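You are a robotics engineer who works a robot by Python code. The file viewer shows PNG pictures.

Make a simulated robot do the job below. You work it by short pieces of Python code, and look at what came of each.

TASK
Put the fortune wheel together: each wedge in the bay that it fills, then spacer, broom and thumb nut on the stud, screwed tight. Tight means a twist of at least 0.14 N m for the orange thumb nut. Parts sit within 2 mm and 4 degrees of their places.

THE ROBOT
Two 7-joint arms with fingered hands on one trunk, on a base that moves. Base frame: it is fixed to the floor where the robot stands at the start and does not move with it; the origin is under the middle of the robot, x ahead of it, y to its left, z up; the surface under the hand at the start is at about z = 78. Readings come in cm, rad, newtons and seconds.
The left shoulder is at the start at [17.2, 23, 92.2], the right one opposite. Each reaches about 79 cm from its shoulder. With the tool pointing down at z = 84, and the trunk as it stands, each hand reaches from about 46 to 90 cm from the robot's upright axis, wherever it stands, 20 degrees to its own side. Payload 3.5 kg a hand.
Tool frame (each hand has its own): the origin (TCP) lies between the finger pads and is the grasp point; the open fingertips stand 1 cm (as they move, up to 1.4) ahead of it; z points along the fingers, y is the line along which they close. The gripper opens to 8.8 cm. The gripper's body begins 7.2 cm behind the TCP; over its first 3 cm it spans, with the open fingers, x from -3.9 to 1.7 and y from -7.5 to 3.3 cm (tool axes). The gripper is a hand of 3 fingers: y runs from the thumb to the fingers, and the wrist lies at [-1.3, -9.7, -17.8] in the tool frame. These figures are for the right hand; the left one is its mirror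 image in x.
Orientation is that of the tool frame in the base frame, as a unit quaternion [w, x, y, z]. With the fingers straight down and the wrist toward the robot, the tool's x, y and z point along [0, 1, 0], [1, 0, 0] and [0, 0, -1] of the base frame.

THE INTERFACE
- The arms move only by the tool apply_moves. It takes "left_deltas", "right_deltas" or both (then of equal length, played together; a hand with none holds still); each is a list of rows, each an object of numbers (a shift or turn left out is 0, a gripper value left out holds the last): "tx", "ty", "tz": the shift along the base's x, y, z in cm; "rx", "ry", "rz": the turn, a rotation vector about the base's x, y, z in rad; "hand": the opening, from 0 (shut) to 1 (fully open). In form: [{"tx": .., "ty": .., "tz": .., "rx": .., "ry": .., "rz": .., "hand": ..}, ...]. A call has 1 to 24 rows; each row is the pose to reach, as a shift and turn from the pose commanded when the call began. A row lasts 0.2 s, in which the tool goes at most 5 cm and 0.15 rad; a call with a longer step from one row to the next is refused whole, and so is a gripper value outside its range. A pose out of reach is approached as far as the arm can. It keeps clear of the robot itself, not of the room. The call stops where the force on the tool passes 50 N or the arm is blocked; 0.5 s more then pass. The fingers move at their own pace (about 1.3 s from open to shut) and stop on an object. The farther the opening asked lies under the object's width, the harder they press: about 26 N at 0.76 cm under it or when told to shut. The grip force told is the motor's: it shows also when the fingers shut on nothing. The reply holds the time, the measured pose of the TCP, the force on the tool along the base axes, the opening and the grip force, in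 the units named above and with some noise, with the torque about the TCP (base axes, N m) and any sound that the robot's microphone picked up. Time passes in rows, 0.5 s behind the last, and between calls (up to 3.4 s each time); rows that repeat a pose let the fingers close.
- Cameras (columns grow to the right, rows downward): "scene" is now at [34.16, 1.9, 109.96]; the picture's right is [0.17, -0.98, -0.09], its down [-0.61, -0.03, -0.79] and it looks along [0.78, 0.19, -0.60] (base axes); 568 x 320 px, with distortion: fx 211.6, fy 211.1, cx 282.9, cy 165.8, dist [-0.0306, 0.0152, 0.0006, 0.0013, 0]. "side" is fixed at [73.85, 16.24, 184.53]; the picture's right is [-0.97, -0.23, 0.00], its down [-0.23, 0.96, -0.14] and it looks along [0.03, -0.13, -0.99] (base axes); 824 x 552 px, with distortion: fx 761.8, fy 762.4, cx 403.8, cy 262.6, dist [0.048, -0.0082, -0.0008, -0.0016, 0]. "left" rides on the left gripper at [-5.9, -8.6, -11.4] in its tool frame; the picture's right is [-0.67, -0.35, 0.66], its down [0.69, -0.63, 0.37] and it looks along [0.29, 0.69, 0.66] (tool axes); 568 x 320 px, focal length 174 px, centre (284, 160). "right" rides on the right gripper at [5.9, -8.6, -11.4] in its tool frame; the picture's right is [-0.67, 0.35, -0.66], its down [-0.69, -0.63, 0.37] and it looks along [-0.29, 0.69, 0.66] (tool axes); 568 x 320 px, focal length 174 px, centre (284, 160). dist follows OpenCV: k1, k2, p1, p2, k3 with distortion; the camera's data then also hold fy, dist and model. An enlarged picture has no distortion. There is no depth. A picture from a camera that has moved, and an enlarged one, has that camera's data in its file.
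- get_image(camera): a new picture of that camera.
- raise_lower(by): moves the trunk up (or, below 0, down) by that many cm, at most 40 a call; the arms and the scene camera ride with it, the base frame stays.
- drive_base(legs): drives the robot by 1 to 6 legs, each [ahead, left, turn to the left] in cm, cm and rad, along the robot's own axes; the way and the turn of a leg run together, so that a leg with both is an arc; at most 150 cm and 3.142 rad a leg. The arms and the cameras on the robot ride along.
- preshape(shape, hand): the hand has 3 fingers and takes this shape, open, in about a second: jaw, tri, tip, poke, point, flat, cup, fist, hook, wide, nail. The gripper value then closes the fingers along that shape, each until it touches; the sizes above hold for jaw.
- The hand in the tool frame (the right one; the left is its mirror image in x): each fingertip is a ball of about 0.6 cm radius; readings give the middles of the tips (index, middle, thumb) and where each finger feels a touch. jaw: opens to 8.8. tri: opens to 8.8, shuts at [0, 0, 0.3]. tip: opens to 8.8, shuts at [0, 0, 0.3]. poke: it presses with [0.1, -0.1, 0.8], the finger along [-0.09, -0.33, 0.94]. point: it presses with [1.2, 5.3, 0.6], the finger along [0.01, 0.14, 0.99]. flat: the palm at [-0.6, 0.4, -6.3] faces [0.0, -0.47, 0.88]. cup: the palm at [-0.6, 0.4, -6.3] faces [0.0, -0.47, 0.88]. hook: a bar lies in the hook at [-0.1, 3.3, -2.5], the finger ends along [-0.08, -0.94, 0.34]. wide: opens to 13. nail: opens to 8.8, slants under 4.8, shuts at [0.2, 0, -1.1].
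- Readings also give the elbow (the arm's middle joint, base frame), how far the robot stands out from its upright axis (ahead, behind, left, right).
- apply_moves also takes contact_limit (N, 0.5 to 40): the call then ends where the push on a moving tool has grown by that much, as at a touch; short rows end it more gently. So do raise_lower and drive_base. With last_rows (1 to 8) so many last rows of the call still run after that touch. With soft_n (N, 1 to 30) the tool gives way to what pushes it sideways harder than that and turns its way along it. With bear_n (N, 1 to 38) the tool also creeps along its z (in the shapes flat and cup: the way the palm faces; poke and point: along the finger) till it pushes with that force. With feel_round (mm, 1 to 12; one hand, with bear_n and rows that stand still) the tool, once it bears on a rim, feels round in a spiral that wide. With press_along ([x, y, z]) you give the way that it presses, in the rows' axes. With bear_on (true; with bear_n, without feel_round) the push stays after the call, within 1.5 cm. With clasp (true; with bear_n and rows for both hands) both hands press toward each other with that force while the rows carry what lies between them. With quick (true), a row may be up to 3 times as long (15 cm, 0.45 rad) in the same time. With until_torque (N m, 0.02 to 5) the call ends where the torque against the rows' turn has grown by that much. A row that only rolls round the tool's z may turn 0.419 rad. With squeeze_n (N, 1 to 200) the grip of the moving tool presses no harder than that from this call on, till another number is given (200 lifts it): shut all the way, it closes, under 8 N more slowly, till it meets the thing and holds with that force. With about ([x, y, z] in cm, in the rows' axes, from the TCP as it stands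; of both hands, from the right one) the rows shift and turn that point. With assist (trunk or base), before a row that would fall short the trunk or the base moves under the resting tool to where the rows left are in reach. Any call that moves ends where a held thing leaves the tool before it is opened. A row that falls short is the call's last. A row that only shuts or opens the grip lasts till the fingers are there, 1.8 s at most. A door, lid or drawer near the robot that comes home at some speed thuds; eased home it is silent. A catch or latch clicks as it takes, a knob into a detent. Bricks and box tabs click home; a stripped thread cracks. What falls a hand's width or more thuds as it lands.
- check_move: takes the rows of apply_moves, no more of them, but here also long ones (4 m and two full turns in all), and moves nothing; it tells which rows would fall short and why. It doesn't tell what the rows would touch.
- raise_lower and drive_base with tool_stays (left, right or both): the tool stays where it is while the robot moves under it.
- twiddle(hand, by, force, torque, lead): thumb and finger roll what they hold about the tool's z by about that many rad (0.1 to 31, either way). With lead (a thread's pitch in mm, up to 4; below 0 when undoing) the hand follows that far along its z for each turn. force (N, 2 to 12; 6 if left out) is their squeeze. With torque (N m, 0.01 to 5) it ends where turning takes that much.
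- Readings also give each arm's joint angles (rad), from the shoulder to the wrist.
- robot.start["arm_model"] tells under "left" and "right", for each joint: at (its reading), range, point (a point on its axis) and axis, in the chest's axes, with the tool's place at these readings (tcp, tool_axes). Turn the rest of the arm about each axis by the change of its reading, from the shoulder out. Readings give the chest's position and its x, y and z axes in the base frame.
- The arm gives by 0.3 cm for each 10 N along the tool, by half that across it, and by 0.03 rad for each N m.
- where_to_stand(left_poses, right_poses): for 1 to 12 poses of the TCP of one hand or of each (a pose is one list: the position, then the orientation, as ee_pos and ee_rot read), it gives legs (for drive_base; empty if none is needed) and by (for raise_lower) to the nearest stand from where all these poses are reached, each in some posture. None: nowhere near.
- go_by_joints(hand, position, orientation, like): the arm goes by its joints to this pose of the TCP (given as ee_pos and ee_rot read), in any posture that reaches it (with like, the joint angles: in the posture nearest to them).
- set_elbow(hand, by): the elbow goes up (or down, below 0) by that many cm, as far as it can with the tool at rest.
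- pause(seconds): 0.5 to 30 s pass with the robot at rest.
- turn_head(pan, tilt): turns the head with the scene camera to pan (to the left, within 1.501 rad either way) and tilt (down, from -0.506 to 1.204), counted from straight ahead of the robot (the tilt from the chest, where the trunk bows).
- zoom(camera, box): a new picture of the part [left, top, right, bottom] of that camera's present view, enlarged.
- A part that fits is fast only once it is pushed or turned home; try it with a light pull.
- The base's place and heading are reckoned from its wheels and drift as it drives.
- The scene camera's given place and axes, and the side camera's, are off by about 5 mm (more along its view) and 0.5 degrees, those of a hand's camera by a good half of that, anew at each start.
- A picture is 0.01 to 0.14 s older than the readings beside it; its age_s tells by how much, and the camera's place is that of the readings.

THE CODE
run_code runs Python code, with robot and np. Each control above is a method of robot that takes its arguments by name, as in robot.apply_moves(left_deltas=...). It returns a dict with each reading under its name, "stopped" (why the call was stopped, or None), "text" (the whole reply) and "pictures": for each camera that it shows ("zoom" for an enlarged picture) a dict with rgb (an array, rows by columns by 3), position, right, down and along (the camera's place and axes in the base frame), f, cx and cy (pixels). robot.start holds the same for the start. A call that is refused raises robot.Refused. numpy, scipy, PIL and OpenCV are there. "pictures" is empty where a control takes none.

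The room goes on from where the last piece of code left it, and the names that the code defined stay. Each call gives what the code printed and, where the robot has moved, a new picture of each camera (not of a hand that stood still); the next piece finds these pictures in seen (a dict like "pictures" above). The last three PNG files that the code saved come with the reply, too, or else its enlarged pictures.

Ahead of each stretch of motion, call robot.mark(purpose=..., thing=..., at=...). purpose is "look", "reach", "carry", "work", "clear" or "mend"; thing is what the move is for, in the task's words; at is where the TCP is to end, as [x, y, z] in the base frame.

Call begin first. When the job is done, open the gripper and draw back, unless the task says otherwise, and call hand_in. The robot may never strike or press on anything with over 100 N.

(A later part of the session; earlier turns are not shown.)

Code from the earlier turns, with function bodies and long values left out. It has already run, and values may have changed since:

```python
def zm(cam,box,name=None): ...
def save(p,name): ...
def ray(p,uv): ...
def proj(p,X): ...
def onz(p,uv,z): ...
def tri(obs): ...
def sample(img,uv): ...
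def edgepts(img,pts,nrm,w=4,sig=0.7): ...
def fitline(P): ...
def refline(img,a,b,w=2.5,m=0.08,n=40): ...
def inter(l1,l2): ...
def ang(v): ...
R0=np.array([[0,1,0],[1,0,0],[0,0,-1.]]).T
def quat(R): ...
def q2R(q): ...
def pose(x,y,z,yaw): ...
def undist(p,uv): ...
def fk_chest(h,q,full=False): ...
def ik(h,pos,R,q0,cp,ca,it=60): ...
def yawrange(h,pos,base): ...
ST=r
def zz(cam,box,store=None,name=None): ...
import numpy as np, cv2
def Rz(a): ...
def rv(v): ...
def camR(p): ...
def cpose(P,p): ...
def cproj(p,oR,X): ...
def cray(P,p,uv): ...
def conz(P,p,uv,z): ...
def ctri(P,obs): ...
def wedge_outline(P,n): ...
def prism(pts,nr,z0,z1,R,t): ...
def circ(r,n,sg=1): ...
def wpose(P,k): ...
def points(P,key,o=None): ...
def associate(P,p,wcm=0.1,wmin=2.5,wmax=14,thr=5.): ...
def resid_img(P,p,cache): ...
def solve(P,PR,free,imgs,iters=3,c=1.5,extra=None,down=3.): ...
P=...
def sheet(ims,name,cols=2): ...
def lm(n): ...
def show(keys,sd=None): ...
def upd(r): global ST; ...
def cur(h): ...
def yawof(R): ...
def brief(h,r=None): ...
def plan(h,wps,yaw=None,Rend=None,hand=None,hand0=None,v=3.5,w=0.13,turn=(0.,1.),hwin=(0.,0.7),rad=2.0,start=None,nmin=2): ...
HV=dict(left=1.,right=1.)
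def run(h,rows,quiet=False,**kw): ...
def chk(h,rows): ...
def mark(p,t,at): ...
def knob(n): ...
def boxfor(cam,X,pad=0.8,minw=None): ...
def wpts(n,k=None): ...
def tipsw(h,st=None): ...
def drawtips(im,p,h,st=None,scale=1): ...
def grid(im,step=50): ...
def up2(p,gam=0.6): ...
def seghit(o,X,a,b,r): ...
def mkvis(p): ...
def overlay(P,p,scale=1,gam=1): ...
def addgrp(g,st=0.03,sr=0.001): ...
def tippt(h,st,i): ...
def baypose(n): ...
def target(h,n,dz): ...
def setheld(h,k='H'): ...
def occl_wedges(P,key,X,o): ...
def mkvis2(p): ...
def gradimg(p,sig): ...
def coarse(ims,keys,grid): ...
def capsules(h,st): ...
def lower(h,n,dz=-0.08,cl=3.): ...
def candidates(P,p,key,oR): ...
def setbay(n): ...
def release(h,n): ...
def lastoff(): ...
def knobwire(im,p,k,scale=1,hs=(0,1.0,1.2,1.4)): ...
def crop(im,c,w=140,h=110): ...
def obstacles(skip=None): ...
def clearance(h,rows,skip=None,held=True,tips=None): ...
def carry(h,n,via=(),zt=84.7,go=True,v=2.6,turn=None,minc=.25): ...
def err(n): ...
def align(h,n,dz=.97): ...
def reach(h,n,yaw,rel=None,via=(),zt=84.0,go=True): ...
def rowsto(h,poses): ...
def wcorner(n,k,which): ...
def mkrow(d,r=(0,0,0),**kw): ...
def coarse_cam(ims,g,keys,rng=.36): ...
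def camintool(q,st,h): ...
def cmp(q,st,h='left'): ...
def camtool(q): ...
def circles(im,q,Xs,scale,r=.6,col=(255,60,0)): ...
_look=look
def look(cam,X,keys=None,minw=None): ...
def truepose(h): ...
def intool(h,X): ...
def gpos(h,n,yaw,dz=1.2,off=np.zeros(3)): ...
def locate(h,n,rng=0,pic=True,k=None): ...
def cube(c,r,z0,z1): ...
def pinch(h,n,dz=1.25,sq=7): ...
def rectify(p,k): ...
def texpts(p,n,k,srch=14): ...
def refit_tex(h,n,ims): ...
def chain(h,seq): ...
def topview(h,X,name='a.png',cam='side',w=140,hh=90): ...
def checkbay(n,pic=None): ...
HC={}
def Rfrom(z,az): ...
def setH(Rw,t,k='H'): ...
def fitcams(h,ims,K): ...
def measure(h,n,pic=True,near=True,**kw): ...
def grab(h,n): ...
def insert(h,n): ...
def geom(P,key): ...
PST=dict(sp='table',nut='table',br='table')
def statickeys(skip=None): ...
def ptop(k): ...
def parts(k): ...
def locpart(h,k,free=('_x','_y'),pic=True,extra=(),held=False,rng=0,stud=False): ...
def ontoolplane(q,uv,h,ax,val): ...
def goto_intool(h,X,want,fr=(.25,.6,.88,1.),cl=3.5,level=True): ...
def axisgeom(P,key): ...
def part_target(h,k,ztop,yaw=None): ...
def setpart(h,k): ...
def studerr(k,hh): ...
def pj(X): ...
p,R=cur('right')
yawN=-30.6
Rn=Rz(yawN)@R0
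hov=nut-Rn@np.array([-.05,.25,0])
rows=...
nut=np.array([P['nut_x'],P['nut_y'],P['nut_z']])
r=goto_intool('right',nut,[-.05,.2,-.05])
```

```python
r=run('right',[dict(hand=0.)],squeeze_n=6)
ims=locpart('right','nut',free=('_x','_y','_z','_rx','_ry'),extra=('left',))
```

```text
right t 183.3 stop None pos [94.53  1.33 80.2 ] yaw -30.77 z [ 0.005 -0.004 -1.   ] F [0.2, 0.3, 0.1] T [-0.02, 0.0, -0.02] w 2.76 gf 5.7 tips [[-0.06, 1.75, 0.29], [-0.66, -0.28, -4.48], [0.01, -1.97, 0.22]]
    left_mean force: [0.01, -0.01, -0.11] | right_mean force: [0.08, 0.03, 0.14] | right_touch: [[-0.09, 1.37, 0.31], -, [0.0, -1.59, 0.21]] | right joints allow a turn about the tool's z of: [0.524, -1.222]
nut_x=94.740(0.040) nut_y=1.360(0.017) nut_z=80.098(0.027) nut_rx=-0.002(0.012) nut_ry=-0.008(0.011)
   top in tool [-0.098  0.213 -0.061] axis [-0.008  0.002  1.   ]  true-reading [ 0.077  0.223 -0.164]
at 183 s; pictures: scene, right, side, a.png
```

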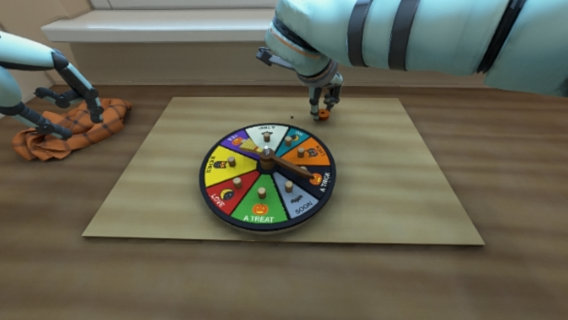

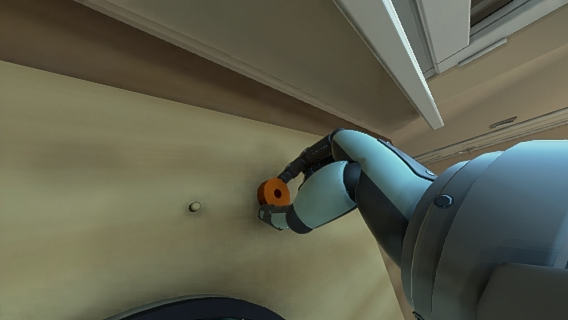

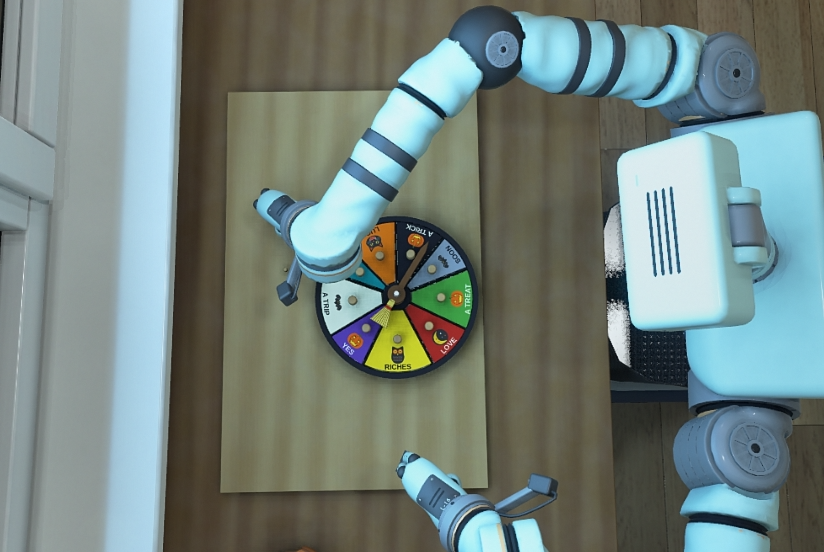

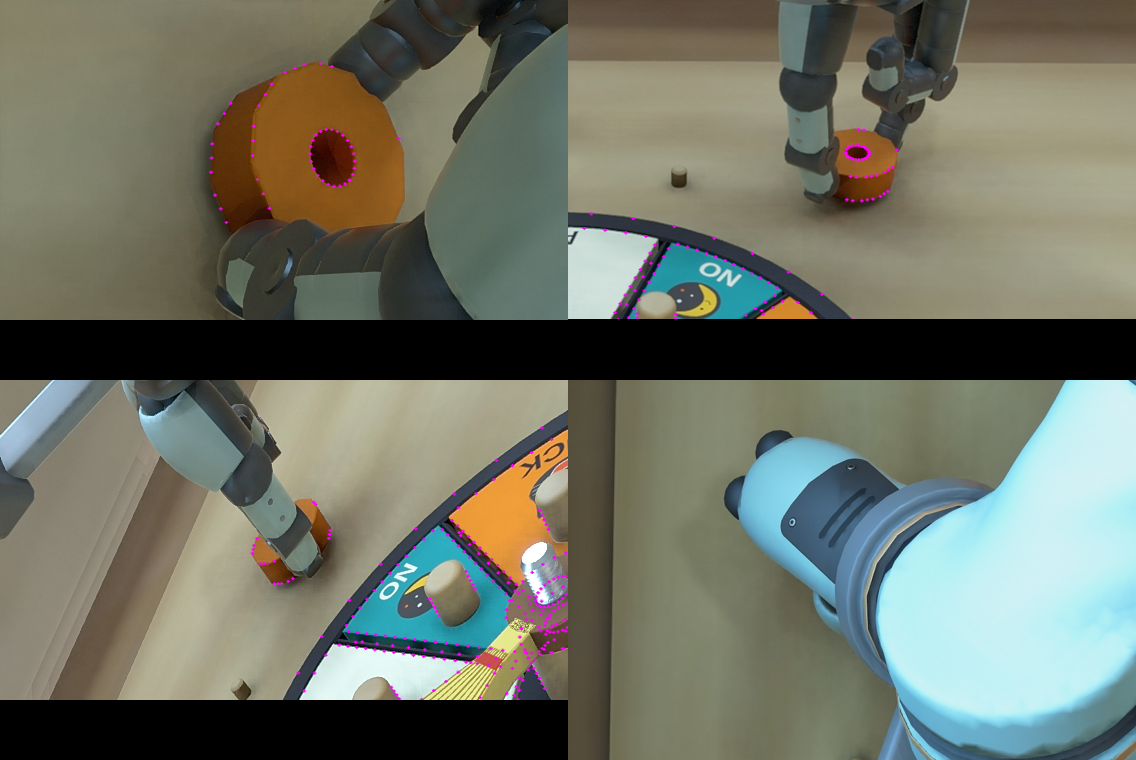

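```python
h='right'
pt,Rt=truepose(h);Rw,tw=wpose(P,'nut')
HC[h]=dict(R=Rt.T@Rw,t=Rt.T@(tw-pt));PST['nut']='hand'
d,dR=part_target(h,'nut',86.7,yaw=-31.)
p,R=cur(h);tg=p+d
rows=plan(h,[p+[0,0,3.5],[p[0]-5,p[1]+1.8,87.6],[tg[0]+1.5,tg[1]-.5,87.6],tg],Rend=dR@R,v=3.,rad=2.5)
print(len(rows),robot.check_move(right_deltas=rows)['text'].split('\n')[0])
mark('carry','thumb nut',tg)
r=run(h,rows)
setpart(h,'nut')
ims=locpart(h,'nut',free=('_x','_y','_z','_rx','_ry'),held=True,stud=True,extra=('left',),rng=.2)
eb,ax=studerr('nut',1.4)
```

```text
10 every row is in reach
right t 185.8 stop None pos [76.77  7.65 86.71] yaw -31.18 z [-0.002 -0.005 -1.   ] F [0.6, 0.2, 0.0] T [0.01, 0.01, -0.03] w 2.33 gf 2.6 tips [[0.02, 1.79, 0.44], [-0.71, -0.32, -4.59], [0.05, -2.07, 0.29]]
    right_touch: [[-0.12, 1.39, 0.48], -, [-0.02, -1.53, 0.34]] | right joints allow a turn about the tool's z of: [1.047, -1.745]
coarse [-0.   -0.05 -0.15]
nut_x=76.867(0.012) nut_y=7.719(0.008) nut_z=86.574(0.011) nut_rx=-0.018(0.009) nut_ry=0.006(0.009)
   top in tool [-0.139  0.211  0.049] axis [0.006 0.018 1.   ] moved in hand [-0.041 -0.002  0.11 ] [ 0.1 -0.8  0. ] deg true-reading [-0.012  0.298 -0.088]
   bottom - stud top [-0.132 -0.073  0.422] tilt deg [0.32 1.04]
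at 186 s; pictures: scene, right, side, a.png
```

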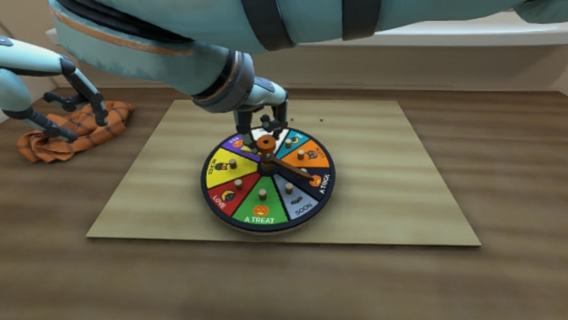

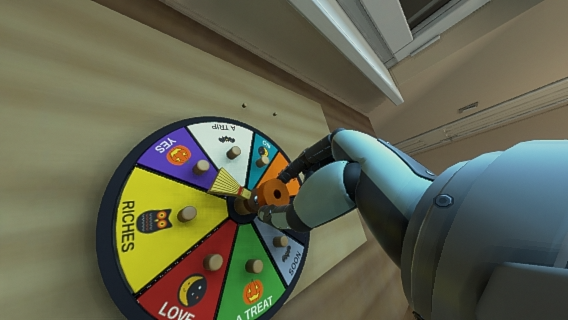

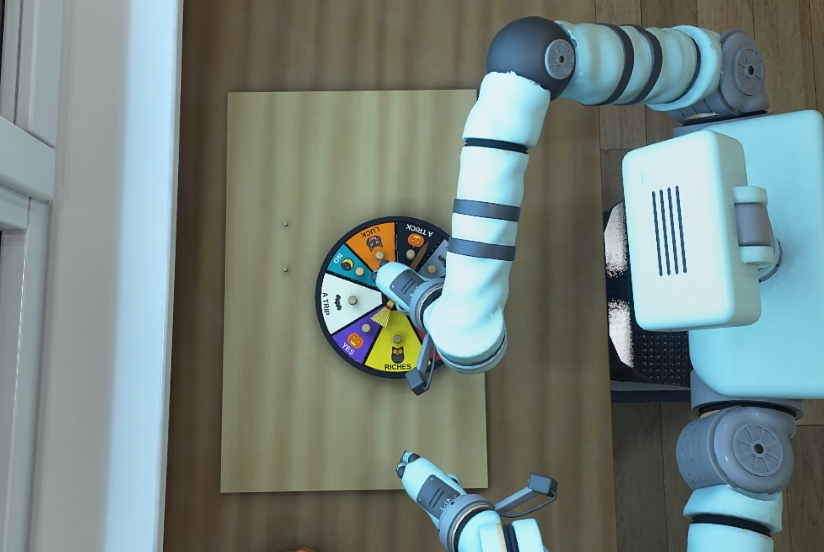

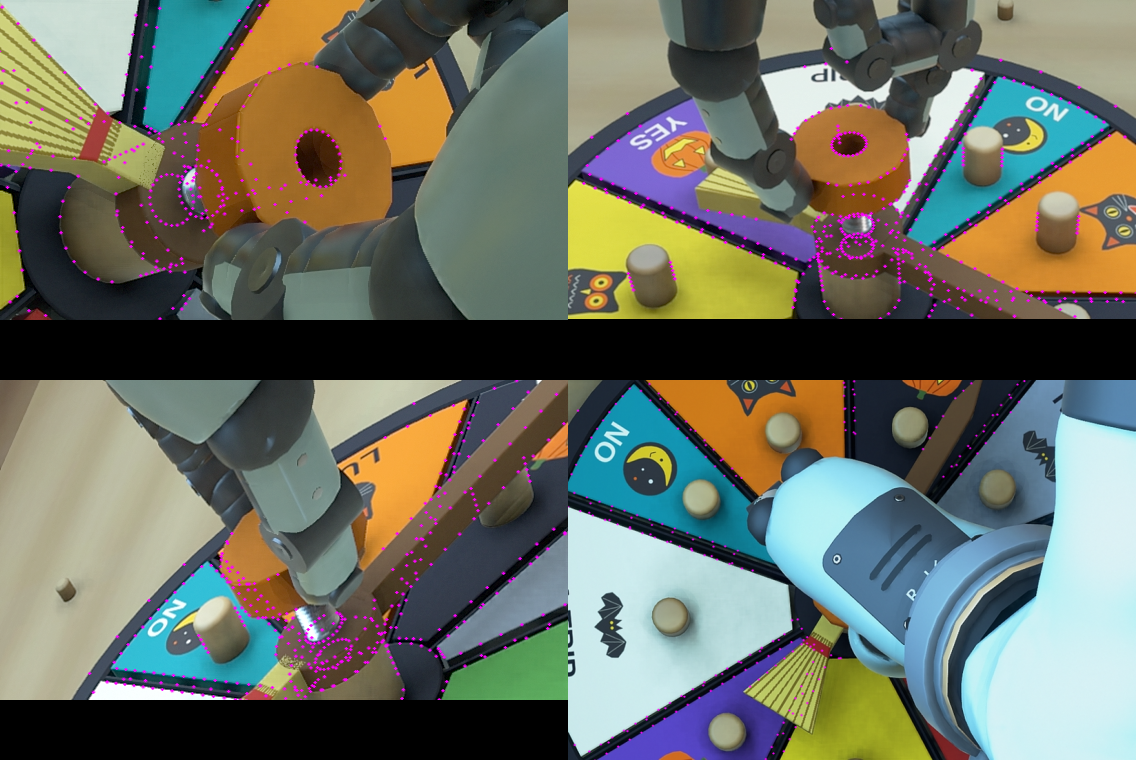

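```python
p,R=cur(h)
rr=np.cross(ax,[0,0,1.])*.7
# turn about the nut's bottom
b=np.array([P['cx'],P['cy'],P['zst']])+eb; pt,Rt=truepose(h)
d=np.array([-eb[0],-eb[1],0])-np.cross(rr,b-pt)
mark('carry','thumb nut',p+d+[0,0,-.7])
rows=[mkrow(d+[0,0,z],rr) for z in(-.08,-.25,-.4,-.55,-.7,-.85,-1.0)]
r=run(h,rows,contact_limit=2.5)
print(cur(h)[0]-p)
setpart(h,'nut')
ims=locpart(h,'nut',free=('_x','_y','_z','_rx','_ry'),held=True,stud=True,extra=('left',),rng=.15)
eb,ax=studerr('nut',1.4)
```

```text
right t 187.5 stop None pos [76.85  7.87 85.9 ] yaw -31.18 z [-0.     0.009 -1.   ] F [0.2, -0.8, 0.7] T [-0.01, 0.03, -0.03] w 2.34 gf 2.7 tips [[0.02, 1.79, 0.44], [-0.71, -0.32, -4.59], [0.05, -1.92, 0.29]]
    right_touch: [[-0.1, 1.46, 0.32], -, [0.0, -1.6, 0.27]] | right joints allow a turn about the tool's z of: [1.222, -1.745]
[ 0.08  0.22 -0.81]
coarse [ 0.05 -0.1  -0.05]
nut_x=76.977(0.011) nut_y=7.764(0.008) nut_z=85.655(0.012) nut_rx=0.003(0.010) nut_ry=-0.000(0.012)
   top in tool [-0.207  0.241  0.054] axis [-0.    -0.003  1.   ] moved in hand [-0.068  0.03   0.005] [0.1 0.4 0. ] deg true-reading [ 0.027  0.195 -0.189]
   bottom - stud top [-0.014  0.001 -0.498] tilt deg [-0.02 -0.19]
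at 188 s; pictures: scene, right, side, a.png
```

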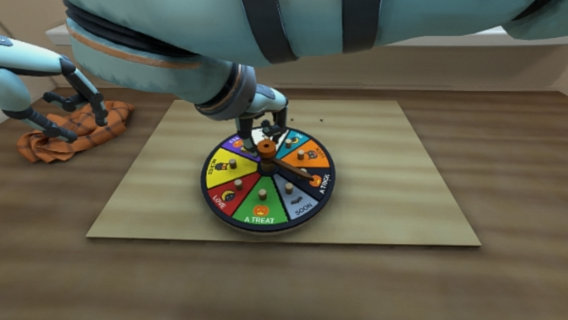

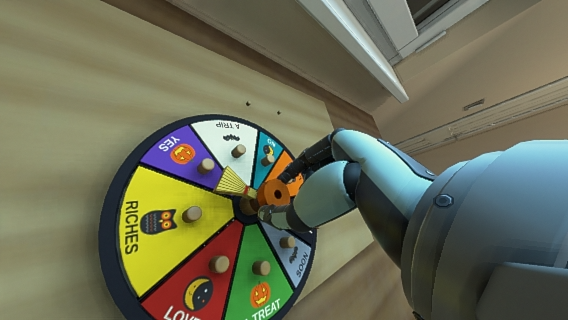

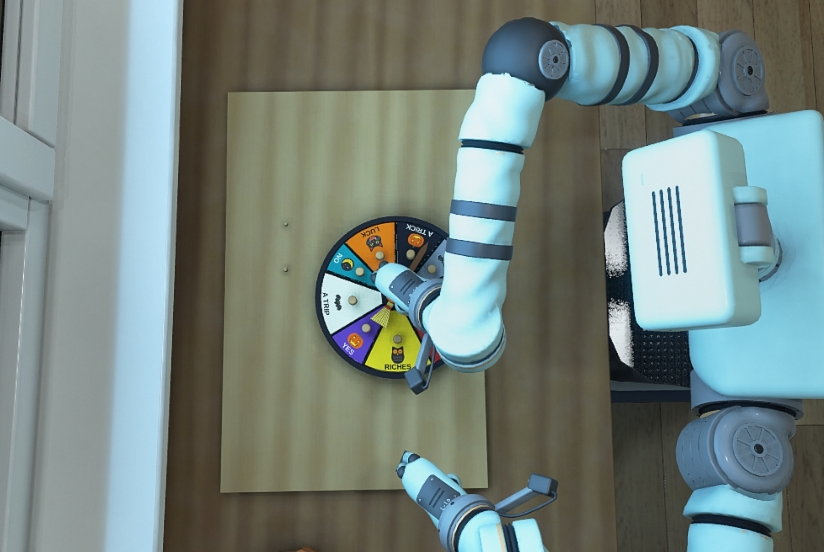

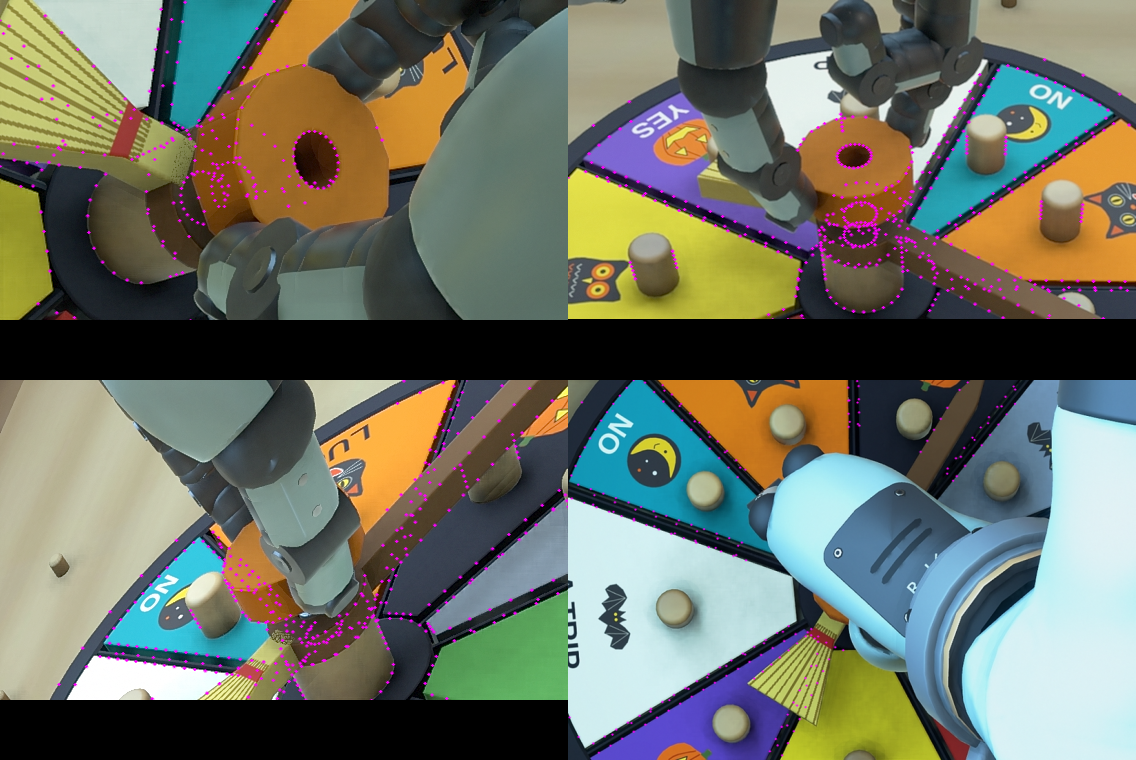

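```python
p,R=cur(h)
d=np.array([-.04,-.07,0])
mark('carry','thumb nut',p+d+[0,0,-.4])
rows=[mkrow(d+[0,0,z]) for z in(-.12,-.24,-.36,-.48)]
r=run(h,rows,contact_limit=1.8)
print(cur(h)[0]-p, r['text'][:300])
setpart(h,'nut')
ims=locpart(h,'nut',free=('_x','_y','_z','_rx','_ry'),held=True,stud=True,extra=('left',),rng=.15)
eb,ax=studerr('nut',1.4)
```

```text
right t 188.6 stop stopped in row 3 (right hand): the force on the tool changed by as much as was asked; the commanded pose now lies on the row's line, as far along as the tool got pos [76.82  7.73 85.63] yaw -31.08 z [-0.     0.009 -1.   ] F [0.5, 0.8, -1.5] T [-0.03, -0.01, 0.03] w 2.34 gf 3.3 tips [[0.02, 1.79, 0.44], [-0.65, -0.3, -4.45], [0.05, -1.92, 0.29]]
    right_touch: [[-0.08, 1.41, 0.42], -, [0.13, -1.56, 0.26]] | right joints allow a turn about the tool's z of: [1.222, -1.745] | stopped in row 3 (right hand): the force on the tool changed by as much as was asked; the commanded pose now lies on the row's line, as far along as the tool got
[-0.03 -0.14 -0.27] t: 188.6
left_ee_pos: [67.97, 28.01, 91.97]
left_ee_rot: [0.004, 0.809, 0.587, 0.0]
left_wrist_force: [-0.3, 0.3, -0.1]
left_wrist_torque: [-0.02, 0.01, 0.01]
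left_grip_width: 2.16
left_grasp_force: 0.1
left_shape: tip
left_fingertips: [[-0.04, 1.7, 0.42], [0.8, -0.32, -3.93], [0.06, -1.79, 0.22]]
l
coarse [ 0.05  0.05 -0.05]
nut_x=77.011(0.011) nut_y=7.767(0.008) nut_z=85.477(0.012) nut_rx=0.003(0.010) nut_ry=0.000(0.010)
   top in tool [-0.143  0.227  0.079] axis [ 0.    -0.003  1.   ] moved in hand [ 0.065 -0.014  0.026] [ 0. -0.  0.] deg true-reading [ 0.07   0.275 -0.072]
   bottom - stud top [ 0.02   0.004 -0.676] tilt deg [ 0.01 -0.18]
at 189 s; pictures: scene, side, a.png
```

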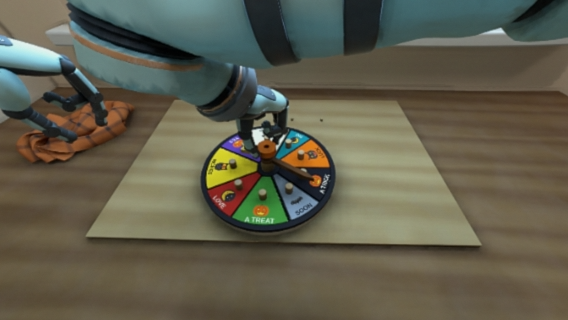

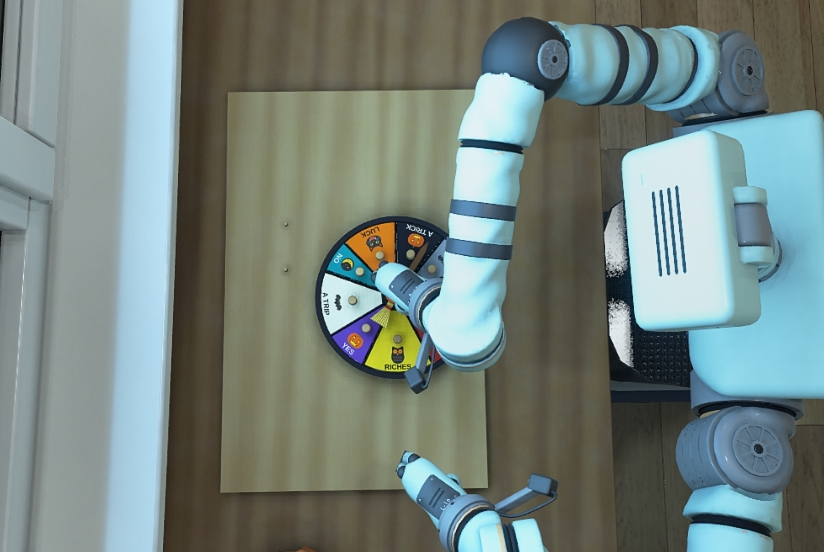

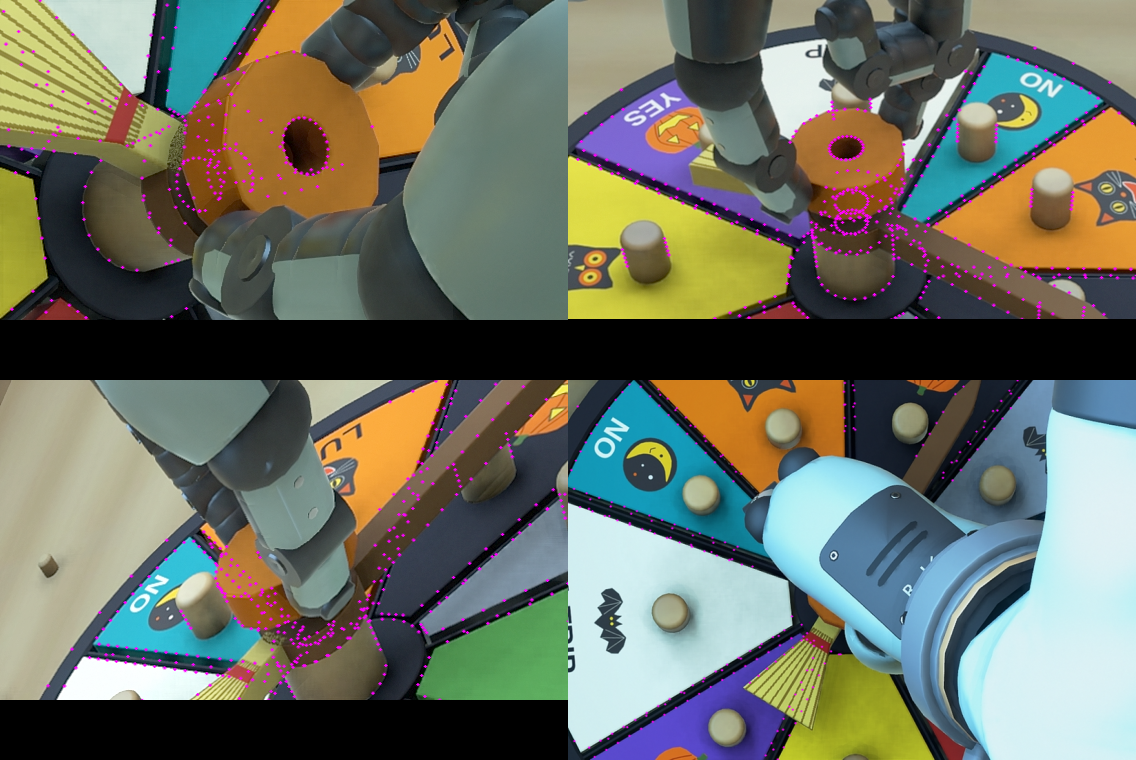

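```python
p,R=cur(h)
mark('work','thumb nut',p+[0,0,-.6])
r=upd(robot.twiddle(hand='right',by=6.3,force=6,torque=0.2,lead=1.25))
print(r['text'][-900:]);brief(h);print(cur(h)[0]-p)
PST['nut']='stud'
ims=locpart(h,'nut',free=('_x','_y','_z','_a','_rx','_ry'),stud=True,extra=('left',),rng=.05)
eb,ax=studerr('nut',1.4)
```

```text
gertips: [[-0.04, 1.7, 0.42], [0.8, -0.32, -3.93], [0.06, -1.79, 0.22]]
left_joint angles: [2.183, 1.78, -1.19, 2.091, 2.26, -1.414, 0.731]
left_elbow: [35.0, 46.15, 101.89]
right_ee_pos: [76.87, 7.75, 85.61]
right_ee_rot: [-0.004, 0.871, 0.491, 0.002]
right_wrist_force: [-0.7, -0.6, -0.6]
right_wrist_torque: [0.02, 0.0, 0.0]
right_grip_width: 2.62
right_grasp_force: 0.1
right_shape: tip
right_fingertips: [[0.75, 2.14, 0.36], [-0.69, -0.22, -3.93], [-0.78, -2.23, 0.27]]
right_joint angles: [2.601, 0.525, -1.681, 1.541, -2.25, 2.173, -1.658]
right_elbow: [68.04, -17.23, 108.46]
trunk travel left (down, up): [-2.8, 42.6]
robot x, y, heading: [22.31, -9.27, 0.256]
stands out: [61.3, 25.6, 57.5, 29.0]
chest position: [33.1, -6.31, 92.01]
chest axes: [[0.8587, 0.2225, -0.4617], [-0.2516, 0.9678, -0.0015], [0.4465, 0.1175, 0.887]]
head pan, tilt: [0.031, 0.38]
fingers rolled: 6.336
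strokes: 11
right t 211.0 stop None pos [76.87  7.75 85.61] yaw -31.18 z [-0.     0.009 -1.   ] F [-0.7, -0.6, -0.6] T [0.02, 0.0, 0.0] w 2.62 gf 0.1 tips [[0.75, 2.14, 0.36], [-0.69, -0.22, -3.93], [-0.78, -2.23, 0.27]]
    fingers rolled: 6.336 | strokes: 11
[ 0.05  0.02 -0.02]
coarse [ 0.05  0.   -0.15  0.  ]
nut_x=77.004(0.011) nut_y=7.770(0.007) nut_z=85.331(0.011) nut_a=32.805(1.680) nut_rx=0.001(0.008) nut_ry=0.006(0.009)
   top in tool [-0.122  0.213  0.152] axis [ 0.006 -0.001  1.   ]  true-reading [ 0.014  0.233 -0.124]
   bottom - stud top [ 0.004  0.004 -0.821] tilt deg [ 0.36 -0.07]
at 211 s; pictures: scene, right, side, a.png
```

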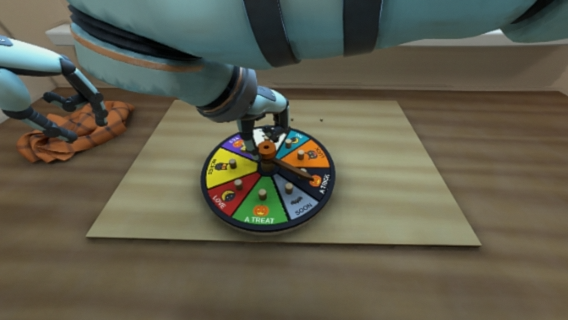

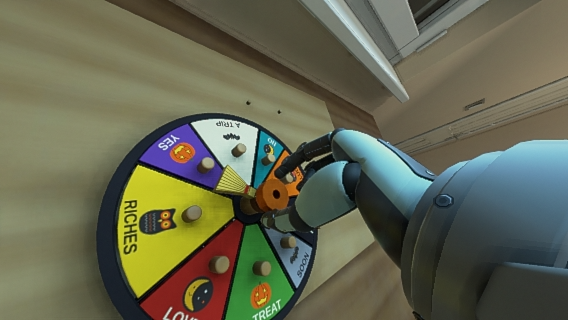

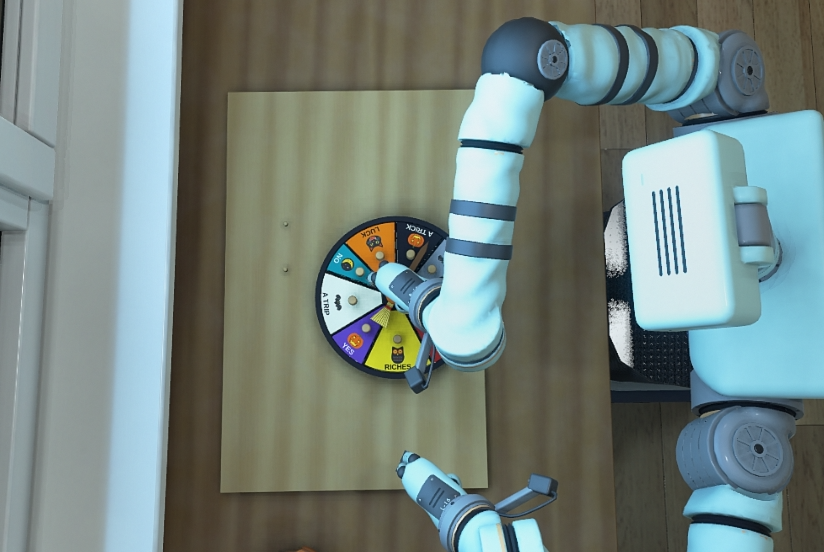

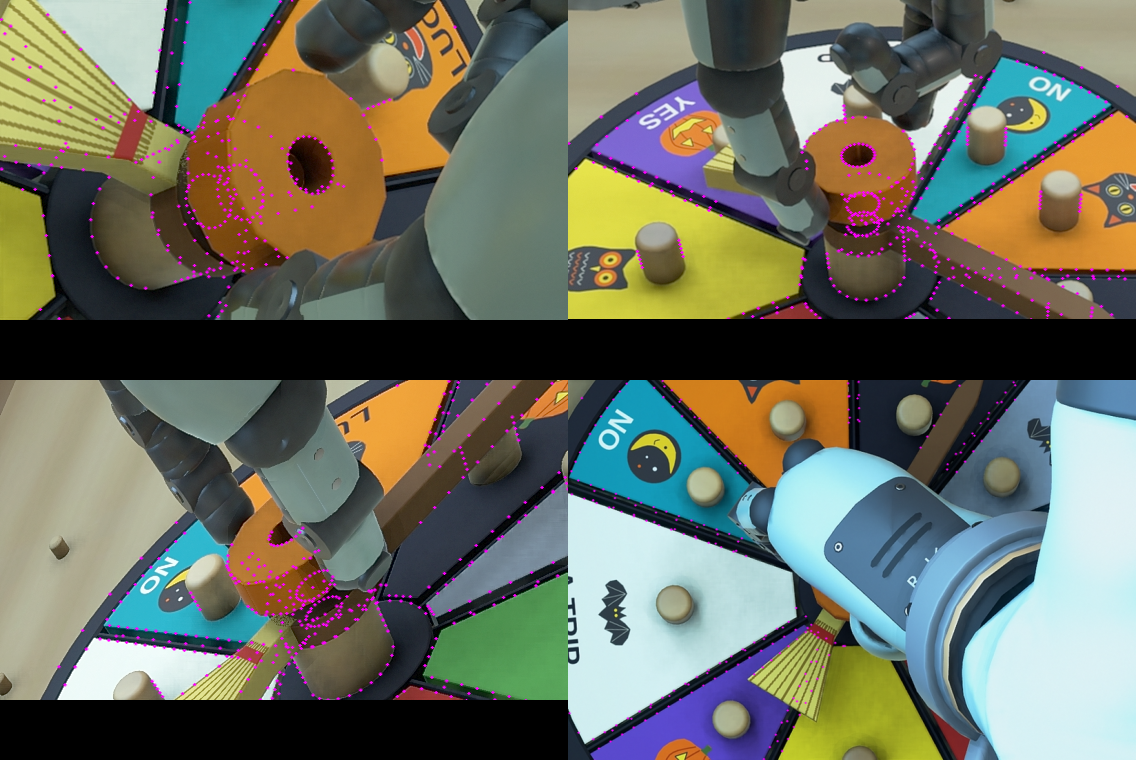

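```python
p,R=cur(h)
mark('work','thumb nut',p+[0,0,-.6])
r=run(h,[mkrow([0,0,-.2])],quiet=True)
r=upd(robot.twiddle(hand='right',by=17,force=6,torque=0.2,lead=1.25))
print(r['text'][-120:]);brief(h);print(cur(h)[0]-p)
P['nut_z']-=.34
ims=locpart(h,'nut',free=('_x','_y','_z','_a','_rx','_ry'),stud=True,extra=('left',),rng=.05)
eb,ax=studerr('nut',1.4)
```

```text
], [-0.2516, 0.9678, -0.0015], [0.4465, 0.1175, 0.887]]
head pan, tilt: [0.031, 0.38]
fingers rolled: 16.982
strokes: 25
right t 263.4 stop None pos [76.98  7.56 85.04] yaw -31.18 z [-0.     0.009 -1.   ] F [0.2, 0.8, 0.1] T [0.01, 0.02, 0.0] w 3.17 gf 0.0 tips [[0.58, 2.19, 0.36], [-0.68, -0.18, -4.28], [-0.53, -2.31, 0.27]]
    left_mean force: [0.11, 0.15, 0.05] | right_mean force: [0.84, -0.47, 0.08] | fingers rolled: 16.982 | strokes: 25
[ 0.11 -0.19 -0.57]
coarse [0. 0. 0. 6.]
nut_x=77.010(0.010) nut_y=7.767(0.007) nut_z=84.980(0.011) nut_a=32.696(1.652) nut_rx=-0.001(0.008) nut_ry=-0.001(0.008)
   top in tool [-0.077  0.211 -0.064] axis [-0.001  0.001  1.   ]  true-reading [-0.111  0.382 -0.122]
   bottom - stud top [ 0.019 -0.003 -1.172] tilt deg [-0.05  0.07]
at 263 s; pictures: scene, right, side, a.png
```

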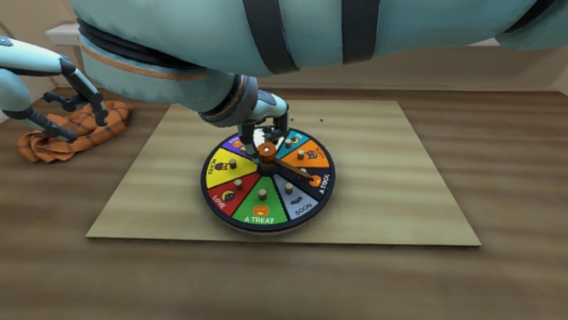

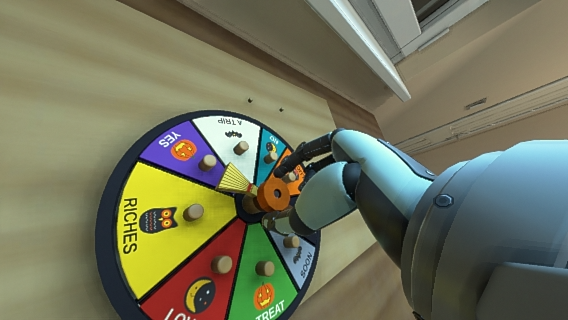

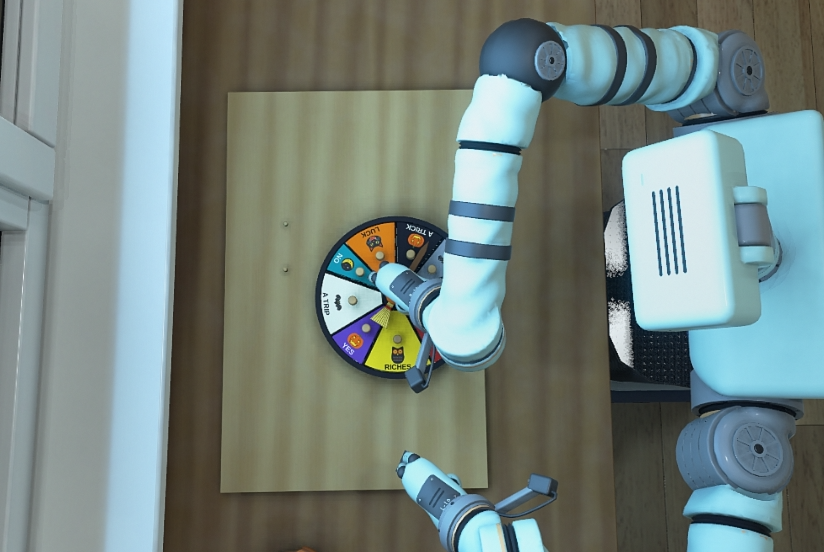

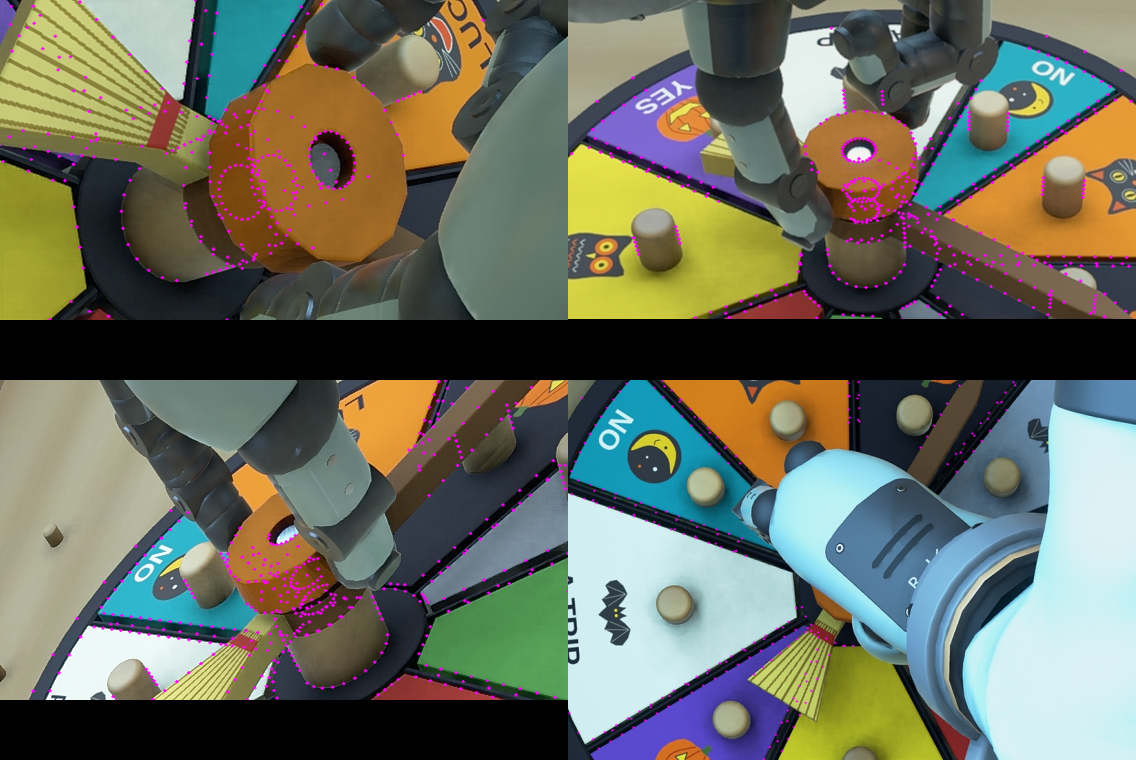

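```python
p,R=cur(h)
mark('work','thumb nut',p+[0,0,-.12])
r=upd(robot.twiddle(hand='right',by=12,force=6,torque=0.2,lead=1.25))
print(r['text'][-420:]);brief(h);print(cur(h)[0]-p)
P['nut_z']-=.1
ims=locpart(h,'nut',free=('_x','_y','_z','_a','_rx','_ry'),stud=True,extra=('left',),rng=.05)
eb,ax=studerr('nut',1.4)
```

```text
oint angles: [2.587, 0.522, -1.681, 1.552, -2.255, 2.162, -1.637]
right_elbow: [68.46, -17.12, 108.06]
trunk travel left (down, up): [-2.8, 42.6]
robot x, y, heading: [22.31, -9.27, 0.256]
stands out: [61.3, 25.6, 57.5, 29.1]
chest position: [33.1, -6.31, 92.01]
chest axes: [[0.8586, 0.2225, -0.4617], [-0.2516, 0.9678, -0.0015], [0.4465, 0.1175, 0.887]]
head pan, tilt: [0.031, 0.38]
fingers rolled: 12.025
strokes: 23
right t 311.1 stop None pos [76.8   7.67 84.72] yaw -31.08 z [-0.     0.009 -1.   ] F [0.0, 0.0, 1.0] T [0.02, -0.01, 0.0] w 2.85 gf 0.0 tips [[0.86, 2.26, 0.35], [-0.74, -0.17, -3.82], [-0.81, -2.31, 0.28]]
    left_mean force: [-0.12, 0.03, 0.13] | right_mean force: [-0.73, -0.07, 0.21] | fingers rolled: 12.025 | strokes: 23
[-0.18  0.11 -0.32]
coarse [ 0.05  0.    0.05 -4.  ]
nut_x=77.013(0.011) nut_y=7.767(0.007) nut_z=84.977(0.011) nut_a=32.805(1.598) nut_rx=0.001(0.008) nut_ry=0.001(0.008)
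   top in tool [-0.095  0.232 -0.293] axis [ 0.001 -0.001  1.   ]  true-reading [ 0.062  0.301 -0.034]
   bottom - stud top [ 0.02   0.001 -1.176] tilt deg [ 0.06 -0.04]
at 311 s; pictures: scene, side, a.png
```

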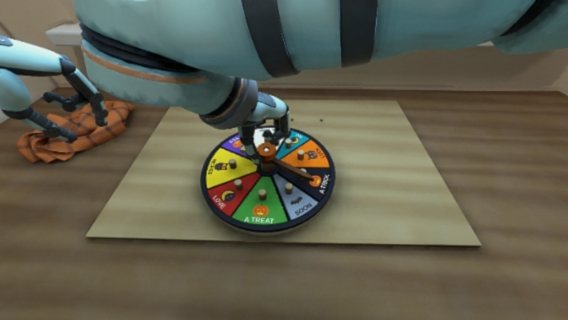

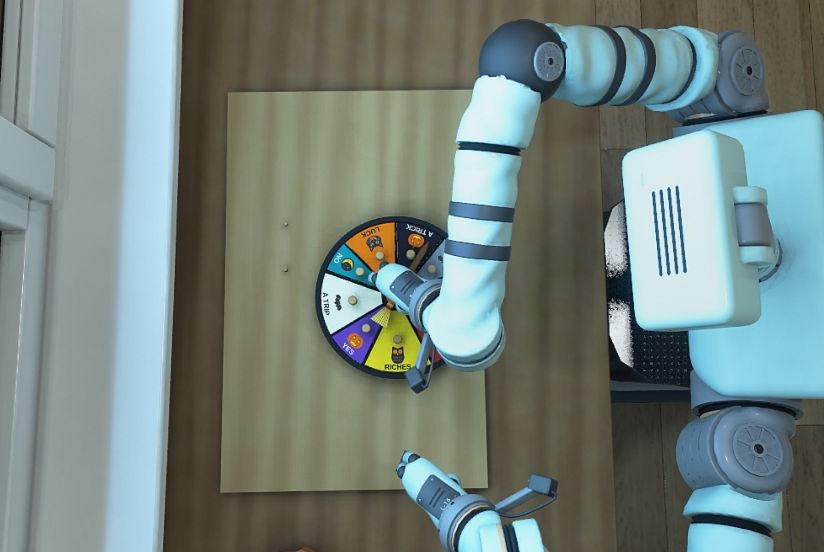

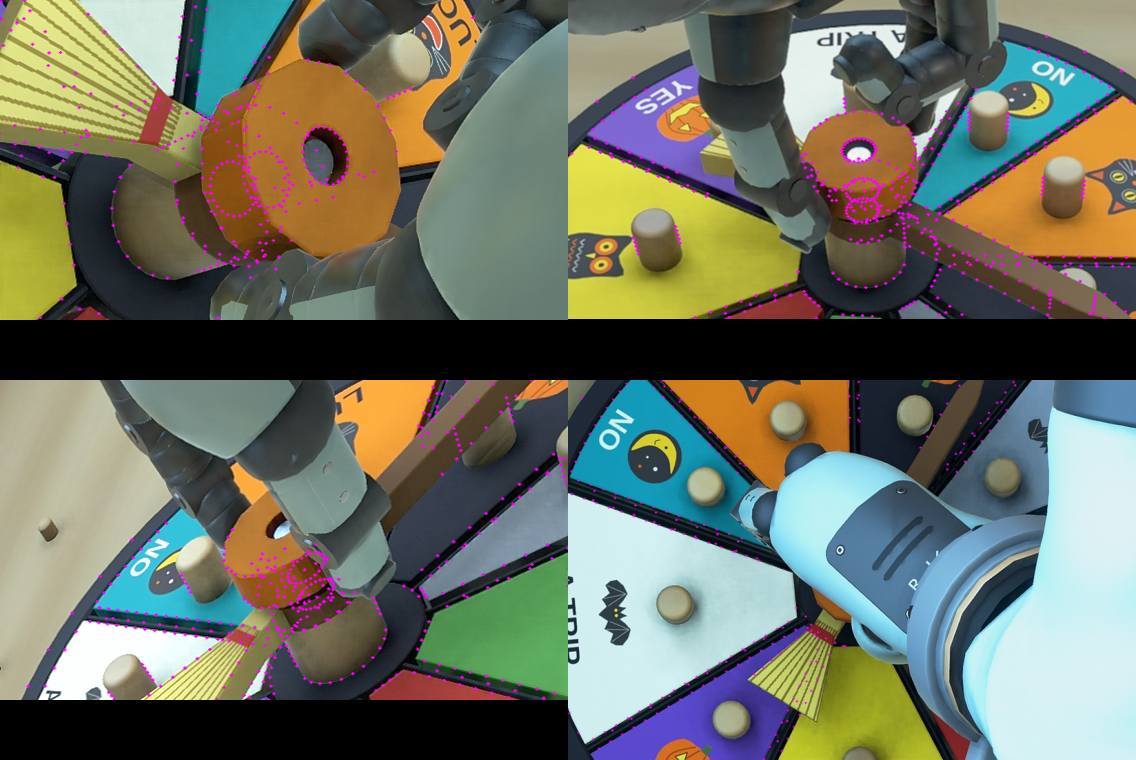

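```python
X=np.array([[P['cx']+a,P['cy']+b,z] for a in(-1.3,1.3) for b in(-1.3,1.3) for z in(82.6,85.)])
pics=[_look(c,X) for c in('right','scene','left')]
sheet([cv2.resize(p_['rgb'],None,fx=1.5,fy=1.5,interpolation=cv2.INTER_CUBIC) for p_ in pics],'a.png',2)
print([p_['f'] for p_ in pics]); print(ST.keys())
```

```text
[1028.0, 1260.8, 1037.2]
dict_keys(['stopped', 'text', 't', 'left_ee_pos', 'left_ee_rot', 'left_wrist_force', 'left_mean force', 'left_wrist_torque', 'left_grip_width', 'left_grasp_force', 'left_shape', 'left_fingertips', 'left_joint angles', 'left_elbow', 'right_ee_pos', 'right_ee_rot', 'right_wrist_force', 'right_mean force', 'right_wrist_torque', 'right_grip_width', 'right_grasp_force', 'right_shape', 'right_fingertips', 'right_joint angles', 'right_elbow', 'trunk travel left (down, up)', 'robot x, y, heading', 'stands out', 'chest position', 'chest axes', 'head pan, tilt', 'fingers rolled', 'strokes', 'pictures'])
at 311 s; pictures: a.png
```

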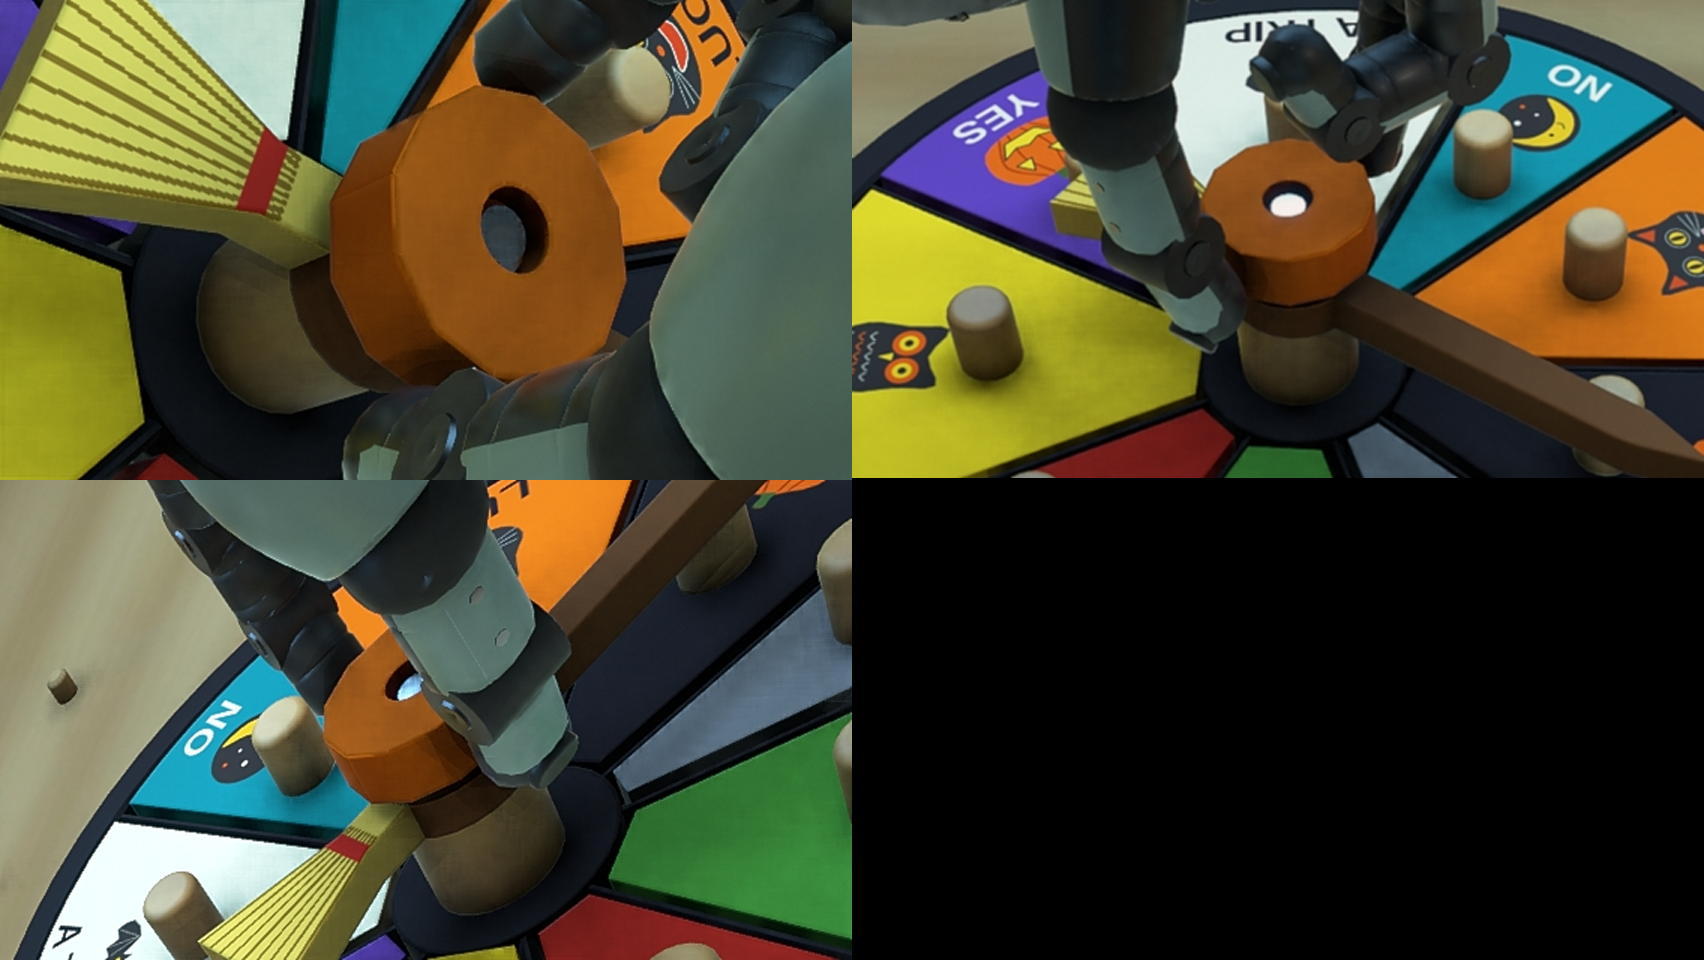

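```python
ims=locpart(h,'br',free=('_x','_y','_z','_a'),stud=True,extra=('left',),pic=False)
p,R=cur(h)
mark('work','thumb nut',p+[0,0,.17])
r=run(h,[mkrow([0,0,.17]),mkrow([0,0,.17],hand=0.),mkrow([0,0,.17],hand=0.),mkrow([0,0,.17],hand=0.),mkrow([0,0,.17],hand=0.)],squeeze_n=18)
ims=locpart(h,'nut',free=('_x','_y','_z','_a','_rx','_ry'),stud=True,extra=('left',))
```

```text
br_x=76.989(0.009) br_y=7.761(0.009) br_z=83.507(0.012) br_a=-107.768(0.066)
   top in tool [-0.123  0.223  1.178] axis [0.009 0.003 1.   ]  true-reading [ 0.061  0.299 -0.033]
right t 313.3 stop None pos [76.95  7.78 85.01] yaw -30.92 z [ 0.005  0.012 -1.   ] F [3.8, 4.1, -0.1] T [0.0, -0.02, 0.07] w 2.28 gf 17.6 tips [[0.08, 1.63, 0.33], [-0.73, -0.27, -4.87], [-0.04, -1.86, 0.24]]
    left_mean force: [-0.02, 0.12, -0.18] | right_mean force: [1.79, 2.7, -0.08] | right_touch: [[-0.04, 1.41, 0.27], -, [-0.09, -1.53, 0.22]] | right joints allow a turn about the tool's z of: [1.222, -1.745]
nut_x=77.009(0.011) nut_y=7.766(0.008) nut_z=84.972(0.011) nut_a=32.861(1.788) nut_rx=-0.003(0.010) nut_ry=-0.004(0.011)
   top in tool [-0.29   0.208 -0.153] axis [-0.004  0.003  1.   ]  true-reading [ 0.029  0.344 -0.187]
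at 313 s; pictures: scene, right, side, a.png
```

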